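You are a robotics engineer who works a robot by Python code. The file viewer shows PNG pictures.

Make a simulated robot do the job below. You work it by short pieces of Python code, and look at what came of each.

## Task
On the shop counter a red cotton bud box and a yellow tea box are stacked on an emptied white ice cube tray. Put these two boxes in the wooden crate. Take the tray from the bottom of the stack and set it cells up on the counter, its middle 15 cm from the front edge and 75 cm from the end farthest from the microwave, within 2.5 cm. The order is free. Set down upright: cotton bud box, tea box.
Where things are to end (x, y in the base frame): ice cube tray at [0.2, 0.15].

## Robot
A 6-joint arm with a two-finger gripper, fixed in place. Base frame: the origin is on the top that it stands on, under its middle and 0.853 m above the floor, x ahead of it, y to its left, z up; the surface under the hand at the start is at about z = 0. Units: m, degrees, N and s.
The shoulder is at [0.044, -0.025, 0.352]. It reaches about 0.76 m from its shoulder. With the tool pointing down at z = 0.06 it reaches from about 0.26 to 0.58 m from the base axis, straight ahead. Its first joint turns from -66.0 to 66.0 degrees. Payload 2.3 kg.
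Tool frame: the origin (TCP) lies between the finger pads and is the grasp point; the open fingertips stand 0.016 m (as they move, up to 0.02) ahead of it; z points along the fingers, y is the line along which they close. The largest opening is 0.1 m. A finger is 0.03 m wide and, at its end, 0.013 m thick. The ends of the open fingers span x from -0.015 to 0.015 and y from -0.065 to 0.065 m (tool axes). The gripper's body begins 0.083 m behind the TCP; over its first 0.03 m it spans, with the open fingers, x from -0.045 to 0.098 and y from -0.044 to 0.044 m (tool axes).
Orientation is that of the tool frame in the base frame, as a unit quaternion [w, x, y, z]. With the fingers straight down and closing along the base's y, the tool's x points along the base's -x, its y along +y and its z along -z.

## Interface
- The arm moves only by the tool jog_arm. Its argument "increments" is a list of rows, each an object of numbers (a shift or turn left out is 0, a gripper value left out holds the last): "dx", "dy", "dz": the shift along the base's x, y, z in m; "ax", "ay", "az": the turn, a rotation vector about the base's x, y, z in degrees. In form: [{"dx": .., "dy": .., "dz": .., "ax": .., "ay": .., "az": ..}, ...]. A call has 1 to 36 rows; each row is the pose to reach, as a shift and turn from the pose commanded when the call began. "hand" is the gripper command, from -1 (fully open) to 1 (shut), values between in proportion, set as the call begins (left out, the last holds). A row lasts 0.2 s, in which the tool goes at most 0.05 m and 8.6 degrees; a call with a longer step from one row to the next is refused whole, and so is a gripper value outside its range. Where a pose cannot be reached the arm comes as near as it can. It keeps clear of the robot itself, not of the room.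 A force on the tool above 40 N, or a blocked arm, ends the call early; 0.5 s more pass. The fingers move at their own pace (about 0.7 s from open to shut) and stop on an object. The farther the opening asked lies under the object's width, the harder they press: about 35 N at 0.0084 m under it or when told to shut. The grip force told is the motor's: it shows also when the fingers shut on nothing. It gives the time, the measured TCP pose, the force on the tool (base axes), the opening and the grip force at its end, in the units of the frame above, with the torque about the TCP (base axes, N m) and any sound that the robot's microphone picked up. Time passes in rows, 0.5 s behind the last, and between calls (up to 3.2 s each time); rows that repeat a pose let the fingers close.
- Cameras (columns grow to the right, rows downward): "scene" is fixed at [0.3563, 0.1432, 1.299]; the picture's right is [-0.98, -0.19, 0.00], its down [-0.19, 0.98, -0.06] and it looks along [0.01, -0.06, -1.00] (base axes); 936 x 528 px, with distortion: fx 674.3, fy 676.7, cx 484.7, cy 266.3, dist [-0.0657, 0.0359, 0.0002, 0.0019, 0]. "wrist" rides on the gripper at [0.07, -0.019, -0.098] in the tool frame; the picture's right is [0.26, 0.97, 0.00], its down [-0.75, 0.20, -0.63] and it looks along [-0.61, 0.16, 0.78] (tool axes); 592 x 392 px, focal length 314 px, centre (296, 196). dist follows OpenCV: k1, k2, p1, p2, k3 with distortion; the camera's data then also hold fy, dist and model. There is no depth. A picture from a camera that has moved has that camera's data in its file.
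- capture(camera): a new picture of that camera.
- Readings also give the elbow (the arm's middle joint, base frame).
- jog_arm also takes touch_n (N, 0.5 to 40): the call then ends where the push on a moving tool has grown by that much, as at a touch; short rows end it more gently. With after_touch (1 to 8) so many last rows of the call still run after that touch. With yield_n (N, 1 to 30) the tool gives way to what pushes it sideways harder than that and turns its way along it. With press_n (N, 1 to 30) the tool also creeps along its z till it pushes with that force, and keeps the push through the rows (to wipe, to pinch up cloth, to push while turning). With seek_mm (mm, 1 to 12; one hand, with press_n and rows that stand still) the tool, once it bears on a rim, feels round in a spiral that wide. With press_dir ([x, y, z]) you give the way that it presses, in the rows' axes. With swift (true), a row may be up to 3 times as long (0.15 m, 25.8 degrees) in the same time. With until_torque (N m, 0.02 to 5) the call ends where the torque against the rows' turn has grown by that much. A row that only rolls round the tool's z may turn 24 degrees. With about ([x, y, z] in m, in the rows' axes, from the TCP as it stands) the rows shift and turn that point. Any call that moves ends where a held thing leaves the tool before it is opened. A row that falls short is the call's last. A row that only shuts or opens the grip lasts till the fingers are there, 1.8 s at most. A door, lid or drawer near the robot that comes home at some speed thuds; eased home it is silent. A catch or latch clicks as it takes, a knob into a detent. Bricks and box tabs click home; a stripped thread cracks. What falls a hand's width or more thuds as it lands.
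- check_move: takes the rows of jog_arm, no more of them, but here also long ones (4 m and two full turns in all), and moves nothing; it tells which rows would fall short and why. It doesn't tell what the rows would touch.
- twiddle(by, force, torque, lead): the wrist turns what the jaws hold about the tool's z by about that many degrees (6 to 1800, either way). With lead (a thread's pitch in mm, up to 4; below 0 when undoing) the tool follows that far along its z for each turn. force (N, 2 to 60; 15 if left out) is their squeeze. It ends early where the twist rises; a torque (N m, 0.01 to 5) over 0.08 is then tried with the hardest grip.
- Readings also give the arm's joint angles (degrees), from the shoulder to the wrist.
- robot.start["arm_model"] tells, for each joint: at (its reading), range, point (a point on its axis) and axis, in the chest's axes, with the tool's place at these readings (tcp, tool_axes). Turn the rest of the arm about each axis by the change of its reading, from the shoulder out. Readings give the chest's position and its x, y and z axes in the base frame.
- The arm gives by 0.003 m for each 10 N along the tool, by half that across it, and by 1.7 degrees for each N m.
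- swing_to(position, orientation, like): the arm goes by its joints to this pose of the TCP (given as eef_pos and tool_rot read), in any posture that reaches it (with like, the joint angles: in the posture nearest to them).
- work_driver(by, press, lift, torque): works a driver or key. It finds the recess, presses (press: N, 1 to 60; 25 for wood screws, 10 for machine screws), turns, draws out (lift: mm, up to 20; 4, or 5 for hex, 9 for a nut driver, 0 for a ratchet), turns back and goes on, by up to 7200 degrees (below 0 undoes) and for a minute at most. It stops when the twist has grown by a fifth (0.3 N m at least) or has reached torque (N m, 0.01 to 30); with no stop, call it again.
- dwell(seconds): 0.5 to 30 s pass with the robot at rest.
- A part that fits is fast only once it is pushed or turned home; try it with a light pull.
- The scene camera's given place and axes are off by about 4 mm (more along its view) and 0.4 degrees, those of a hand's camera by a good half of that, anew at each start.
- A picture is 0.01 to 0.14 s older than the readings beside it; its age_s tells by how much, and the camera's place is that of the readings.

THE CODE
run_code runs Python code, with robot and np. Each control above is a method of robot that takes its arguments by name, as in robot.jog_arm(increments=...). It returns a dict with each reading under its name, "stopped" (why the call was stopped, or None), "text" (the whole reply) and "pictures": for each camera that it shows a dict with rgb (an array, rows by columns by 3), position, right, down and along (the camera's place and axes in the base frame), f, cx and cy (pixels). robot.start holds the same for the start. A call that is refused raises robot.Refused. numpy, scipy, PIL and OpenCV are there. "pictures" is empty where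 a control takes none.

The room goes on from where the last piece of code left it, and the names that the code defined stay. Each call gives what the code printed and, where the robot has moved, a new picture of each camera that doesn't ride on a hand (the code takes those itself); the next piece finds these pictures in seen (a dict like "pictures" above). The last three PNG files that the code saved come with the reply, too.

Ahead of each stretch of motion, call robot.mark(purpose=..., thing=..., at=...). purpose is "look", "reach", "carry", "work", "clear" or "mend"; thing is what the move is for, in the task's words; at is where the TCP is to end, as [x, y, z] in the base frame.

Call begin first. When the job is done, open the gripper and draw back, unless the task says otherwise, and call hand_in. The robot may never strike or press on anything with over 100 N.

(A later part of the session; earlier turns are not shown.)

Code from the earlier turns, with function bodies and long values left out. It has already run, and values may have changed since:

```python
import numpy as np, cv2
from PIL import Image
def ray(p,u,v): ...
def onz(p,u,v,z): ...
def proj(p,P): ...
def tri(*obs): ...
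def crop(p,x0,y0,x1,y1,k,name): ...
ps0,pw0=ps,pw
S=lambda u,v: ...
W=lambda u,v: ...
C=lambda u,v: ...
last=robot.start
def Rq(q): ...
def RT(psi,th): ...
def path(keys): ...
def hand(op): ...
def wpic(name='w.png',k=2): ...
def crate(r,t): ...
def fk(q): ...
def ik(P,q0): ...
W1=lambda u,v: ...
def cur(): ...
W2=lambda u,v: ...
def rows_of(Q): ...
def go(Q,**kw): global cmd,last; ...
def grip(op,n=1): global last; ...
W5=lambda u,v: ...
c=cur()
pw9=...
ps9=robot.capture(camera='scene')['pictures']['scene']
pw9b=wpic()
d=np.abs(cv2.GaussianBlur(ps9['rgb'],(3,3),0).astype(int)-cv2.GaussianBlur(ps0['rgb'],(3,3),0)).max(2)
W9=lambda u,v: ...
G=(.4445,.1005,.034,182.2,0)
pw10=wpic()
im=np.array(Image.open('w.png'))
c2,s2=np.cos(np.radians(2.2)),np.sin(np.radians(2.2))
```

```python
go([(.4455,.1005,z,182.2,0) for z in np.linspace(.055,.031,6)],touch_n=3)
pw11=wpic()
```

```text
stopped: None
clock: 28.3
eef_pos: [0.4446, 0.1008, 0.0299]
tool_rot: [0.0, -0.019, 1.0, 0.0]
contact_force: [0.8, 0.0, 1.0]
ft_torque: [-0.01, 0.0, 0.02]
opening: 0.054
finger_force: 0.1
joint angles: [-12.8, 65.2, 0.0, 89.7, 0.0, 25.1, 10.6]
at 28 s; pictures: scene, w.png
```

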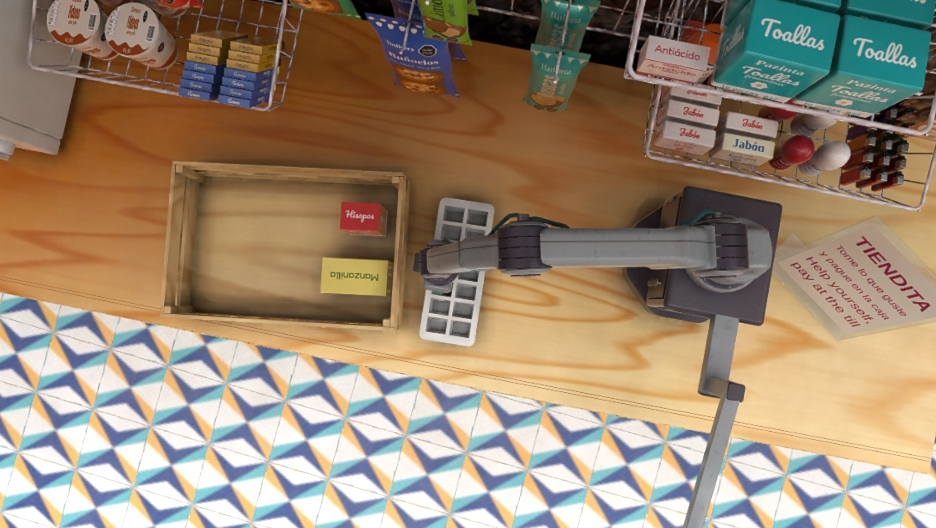

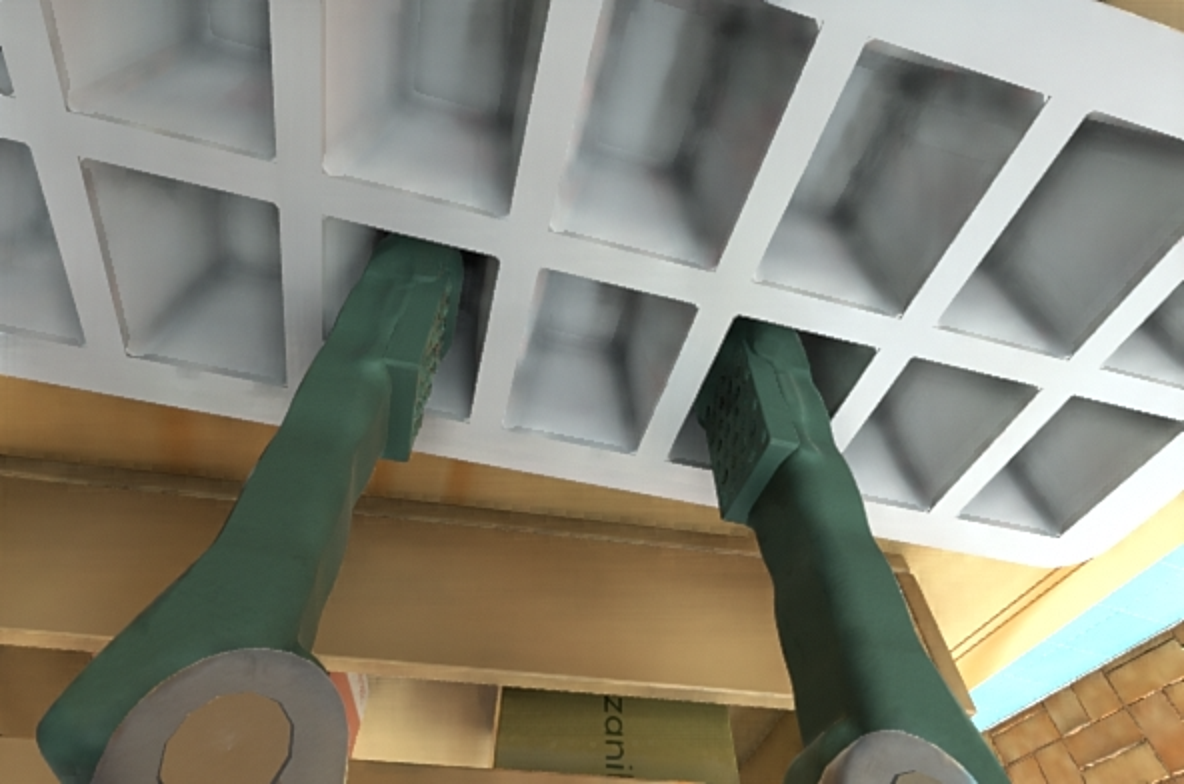

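```python
grip(.038,2)
pw12=wpic()
PT=np.array([.2223,.15])
G=(.4455,.1005,.031,182.2,0)
Q=path([(0,*G),(2,.441,.1015,.058,182.2,0),(4,.405,.110,.070,181.8,0),(9,.262,.141,.070,180.4,0),(11,.2265,.149,.060,180,0),(13,*PT,.042,180,0)])
print(robot.check_move(increments=rows_of(list(Q)+[(*PT,.025,180,0),(*PT,.08,180,0),(.27,.14,.2,180,0)]))['text'])
```

```text
grip None [0.4446, 0.1003, 0.0298] 0.0406 5.8 [0.2, 0.0, 0.6]
rows 13 max step 0.0328 0.31
every row is in reach
at 29 s; pictures: scene, w.png
```

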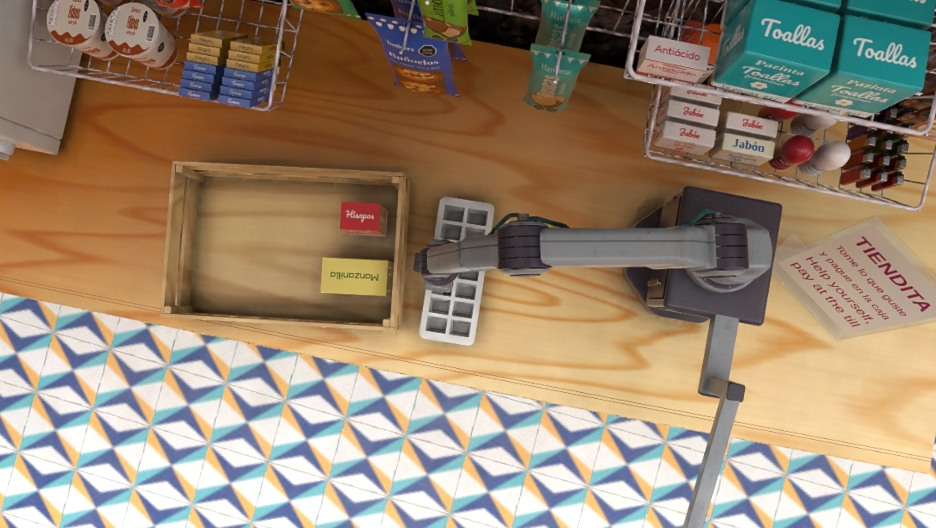

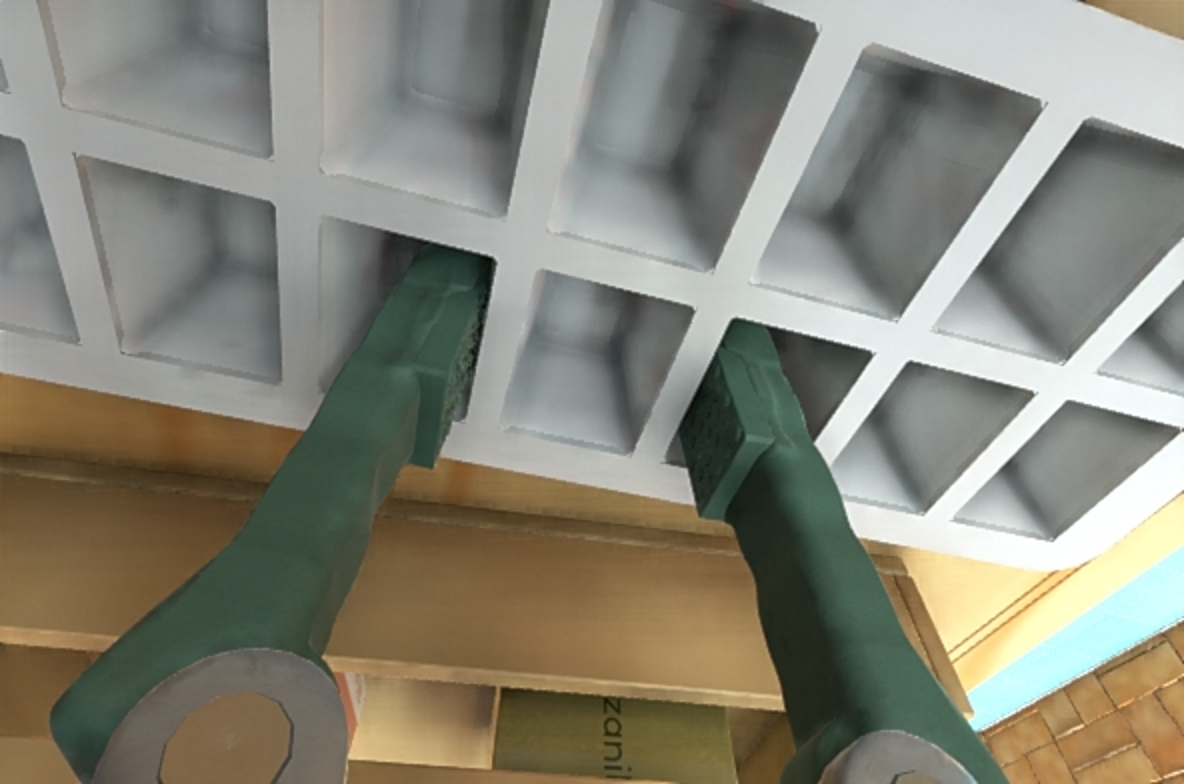

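```python
grip(.033,1)
if last['finger_force']>15 and last['opening']>.036:
    robot.mark(purpose='carry',thing='white ice cube tray',at=[*PT,.03])
    go(Q)
pw13=wpic()
```

```text
grip None [0.4446, 0.1003, 0.0298] 0.0406 20.9 [-0.2, -1.3, -0.1]
stopped: None
clock: 33.0
eef_pos: [0.2225, 0.1505, 0.0427]
tool_rot: [0.0, -0.001, 1.0, -0.001]
contact_force: [0.3, 0.2, -0.7]
ft_torque: [0.01, -0.03, -0.01]
opening: 0.0406
finger_force: 20.8
joint angles: [-34.2, 56.1, 0.0, 140.0, 0.6, -16.0, 33.5]
at 33 s; pictures: scene, w.png
```

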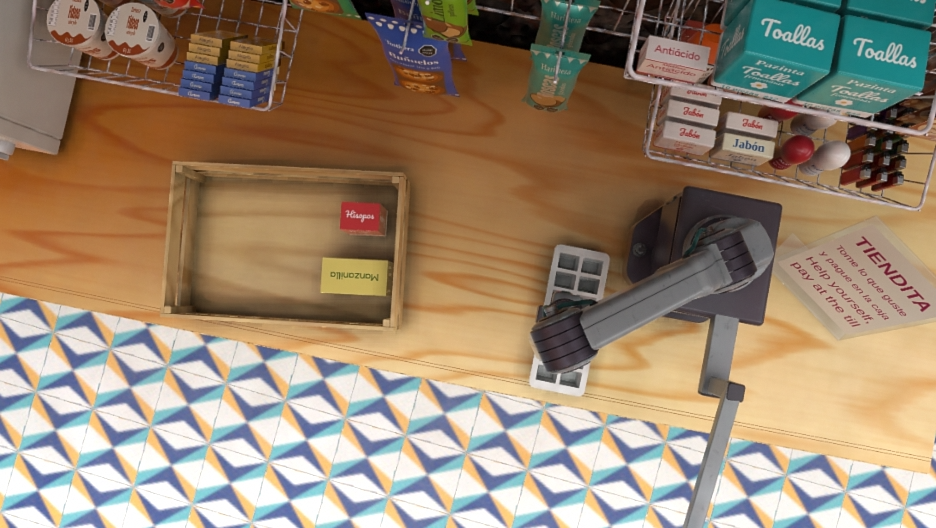

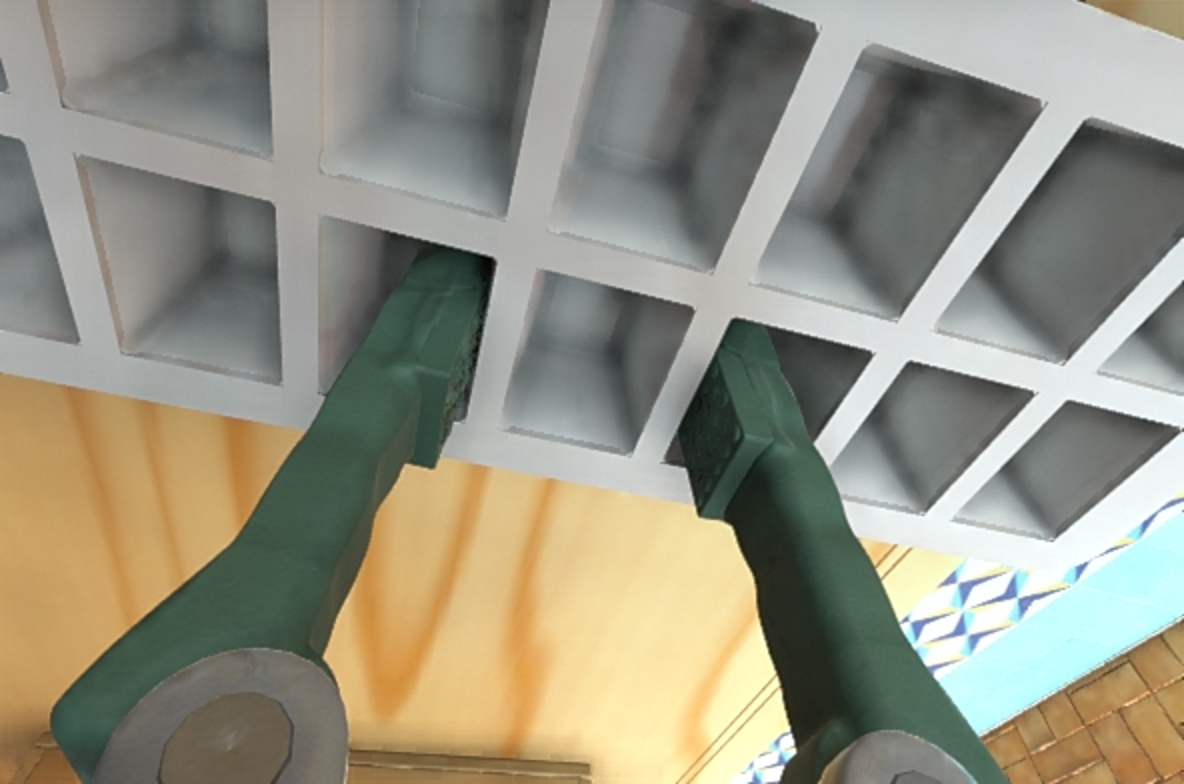

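```python
go([(*PT,z,180,0) for z in np.arange(.039,.020,-.003)],touch_n=3)
c=cur()
# plan the retreat: straight up out of the cells, then up and away
Qr=path([(0,*c),(2,*PT,.062,180,0),(3,PT[0]+.002,PT[1]-.001,.09,180,0),(6,.285,.105,.18,180,0),(8,.32,.08,.215,180,0)])
print(robot.check_move(increments=rows_of(Qr))['text']);print(Qr[:,:3])
```

```text
stopped: stopped in row 6: the force on the tool changed by as much as was asked; the commanded pose now lies on the row's line, as far along as the tool got
clock: 34.6
eef_pos: [0.2235, 0.1507, 0.0293]
tool_rot: [0.0, -0.001, 1.0, -0.001]
contact_force: [0.2, 1.2, 0.1]
ft_torque: [0.1, 0.02, 0.03]
opening: 0.0396
finger_force: 20.8
joint angles: [-34.0, 58.9, 0.0, 138.8, 0.1, -17.7, 33.8]
stopped in row 6: the force on the tool changed by as much as was asked; the commanded pose now lies on the row's line, as far along as the tool got
rows 8 max step 0.0441 0.08
every row is in reach
[[0.2225 0.1505 0.0425]
 [0.2223 0.15   0.062 ]
 [0.2243 0.149  0.09  ]
 [0.2373 0.1398 0.1213]
 [0.2617 0.122  0.1534]
 [0.285  0.105  0.18  ]
 [0.3031 0.0921 0.1998]
 [0.32   0.08   0.215 ]]
at 35 s; pictures: scene
```

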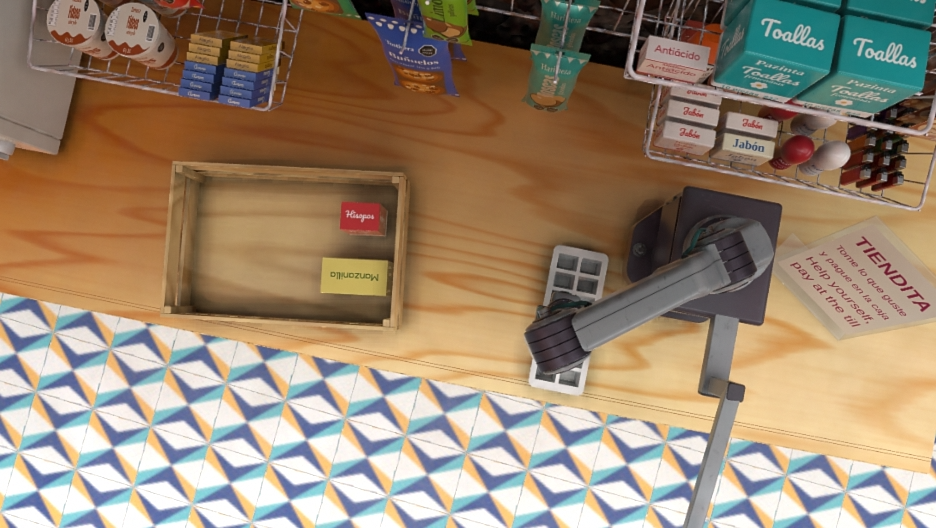

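```python
robot.mark(purpose='clear',thing='white ice cube tray',at=[.33,.03,.215])
grip(.053,2)
c=cur()
go([(c[0],c[1],z,180,0) for z in (.042,.062,.085)])
pw14=wpic()
if not last['stopped']:
    go(path([(0,c[0],c[1],.085,180,0),(3,.268,.112,.165,180,0),(7,.33,.03,.215,180,0)]),hand=-1)
ps15=robot.capture(camera='scene')['pictures']['scene']
crop(ps15,500,230,640,410,6,'a.png')
crop(ps15,290,160,430,340,6,'b.png')
```

```text
grip None [0.2235, 0.1506, 0.0293] 0.0531 0.0 [0.5, -0.5, -0.3]
stopped: None
clock: 36.4
eef_pos: [0.2223, 0.1501, 0.0862]
tool_rot: [-0.001, -0.001, 1.0, -0.001]
contact_force: [0.0, -0.1, 0.4]
ft_torque: [0.01, 0.02, 0.04]
opening: 0.0531
finger_force: 0.1
joint angles: [-34.0, 45.1, 0.0, 143.4, 0.3, -8.4, 33.6]
rows 7 max step 0.0363 0.0
stopped: None
clock: 38.2
eef_pos: [0.3295, 0.0278, 0.2166]
tool_rot: [0.0, 0.0, 1.0, 0.001]
contact_force: [0.1, -0.3, 0.9]
ft_torque: [0.01, -0.01, -0.01]
opening: 0.0992
finger_force: 0.1
joint angles: [-4.8, 20.6, 0.0, 127.1, 0.3, 32.4, 4.5]
at 38 s; pictures: scene, w.png, a.png, b.png
```

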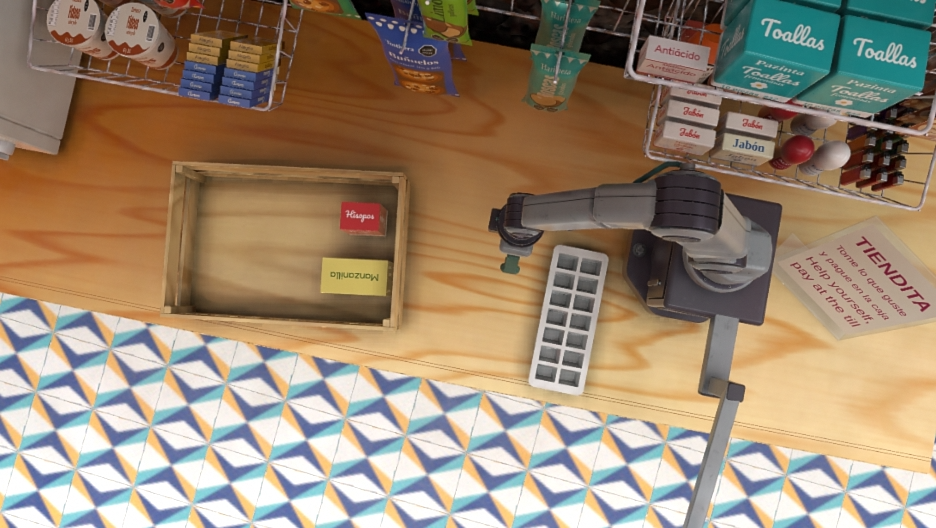

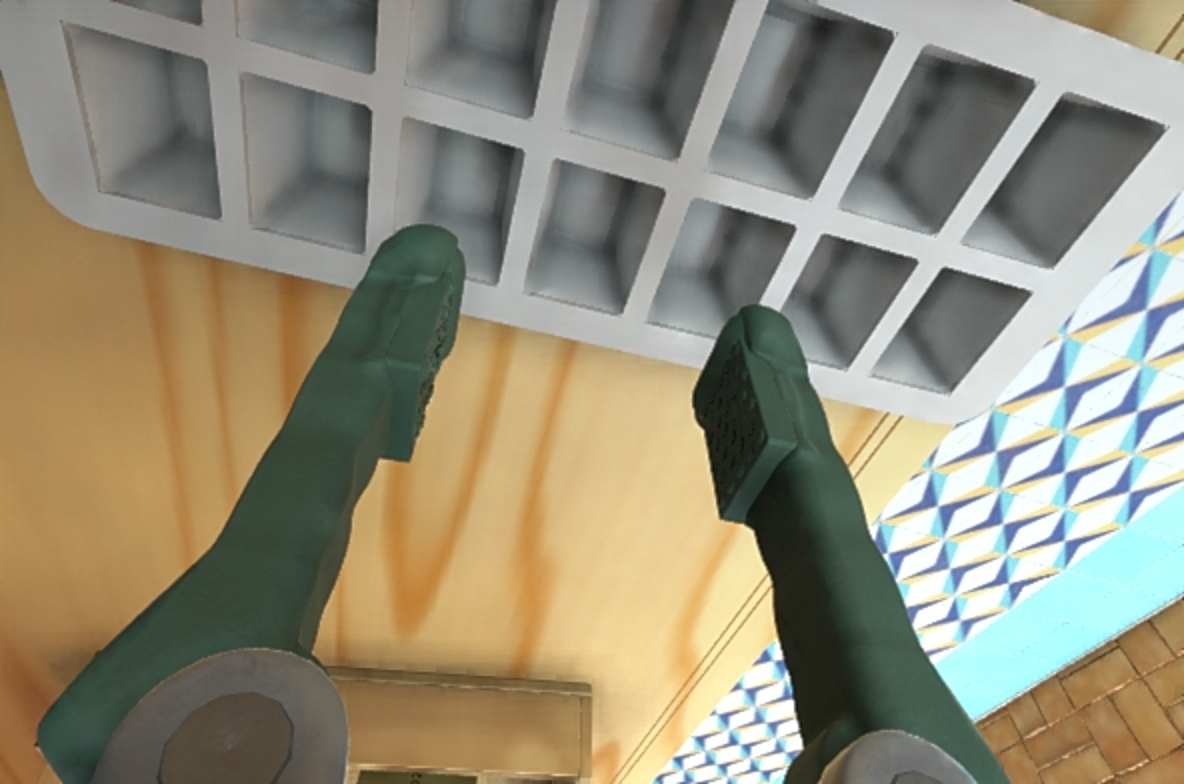

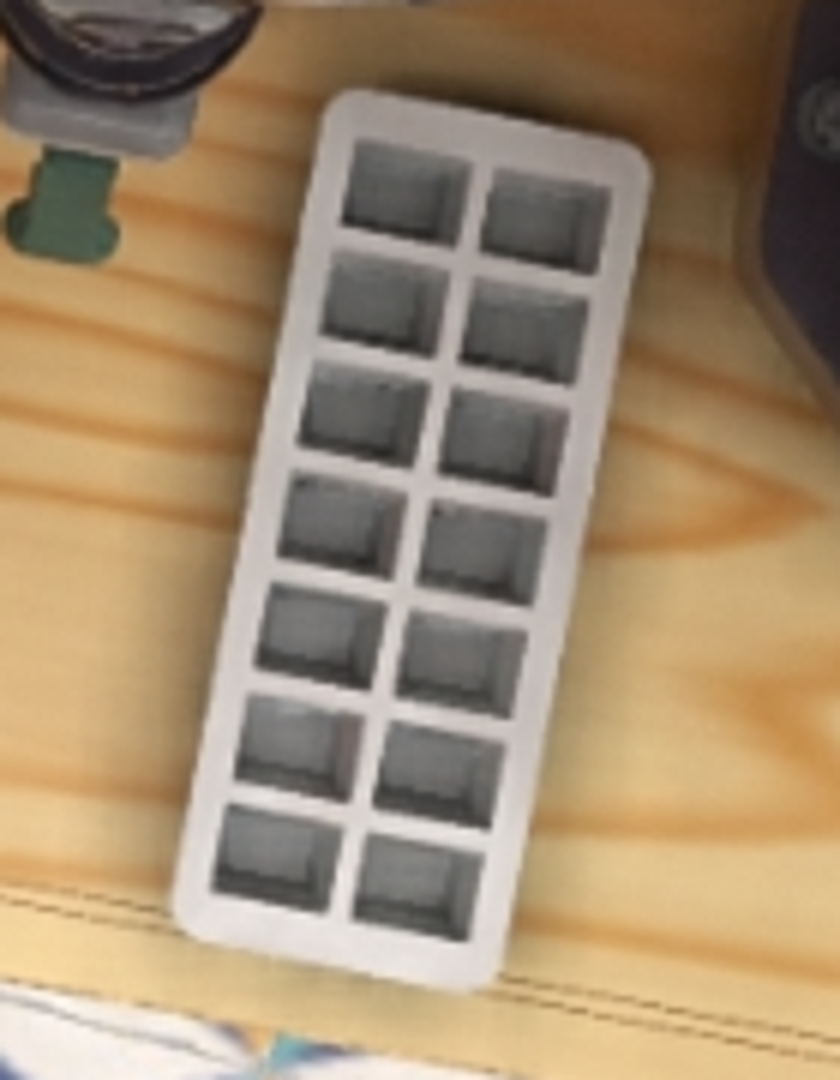

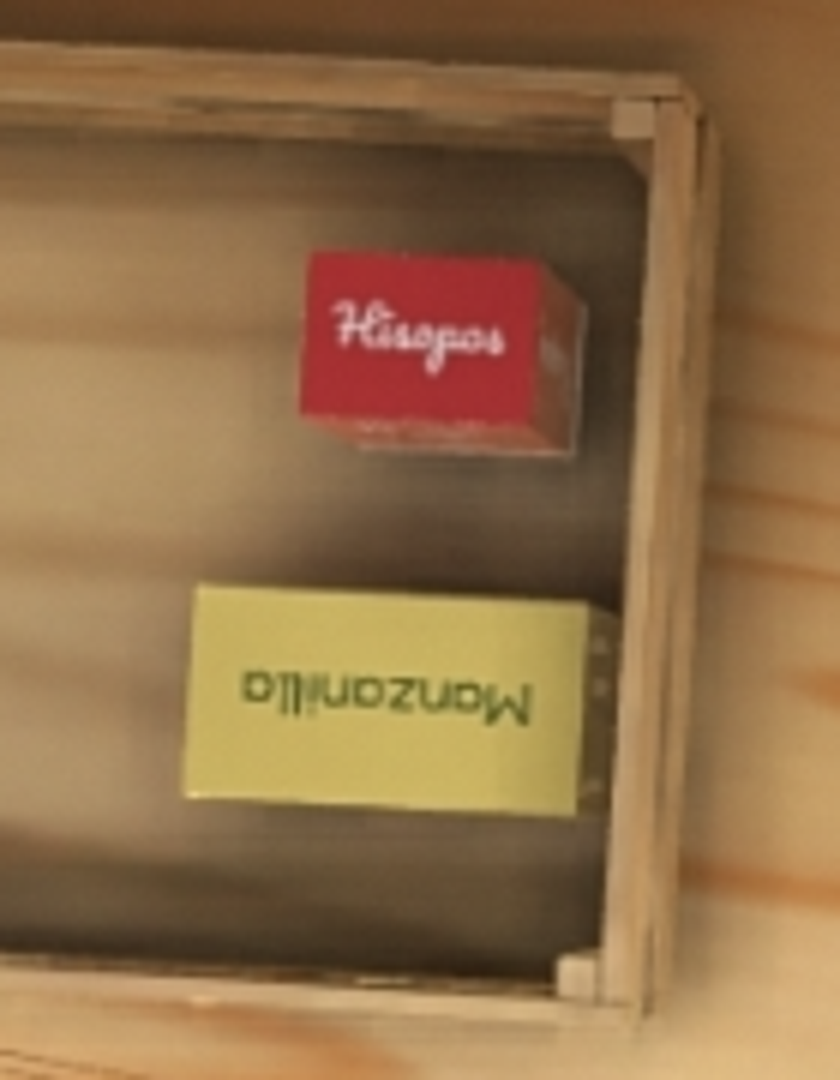

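```python
m=np.mean([onz(ps15,500+u/6,230+v/6,.033) for u,v in [(354,138),(613,186),(468,943),(210,892)]],0);print('scene',m)
print('wrist',np.mean([onz(pw14,u/2,v/2,.033) for u,v in [(565,129),(677,160),(554,158),(666,189)]],0))
print('to front edge',onz(ps15,500+330/6,230+1040/6,0)[1]-m[1],'to end',m[0]-onz(ps15,931,450,0)[0])
```

```text
scene [0.1966 0.1417 0.033 ]
wrist [0.2005 0.1497 0.033 ]
to front edge 0.16135860883789294 to end 0.7433860053470589
at 38 s; pictures: none, as the robot has not moved
```

Request:
hand_in()

```text
Handed in.
```

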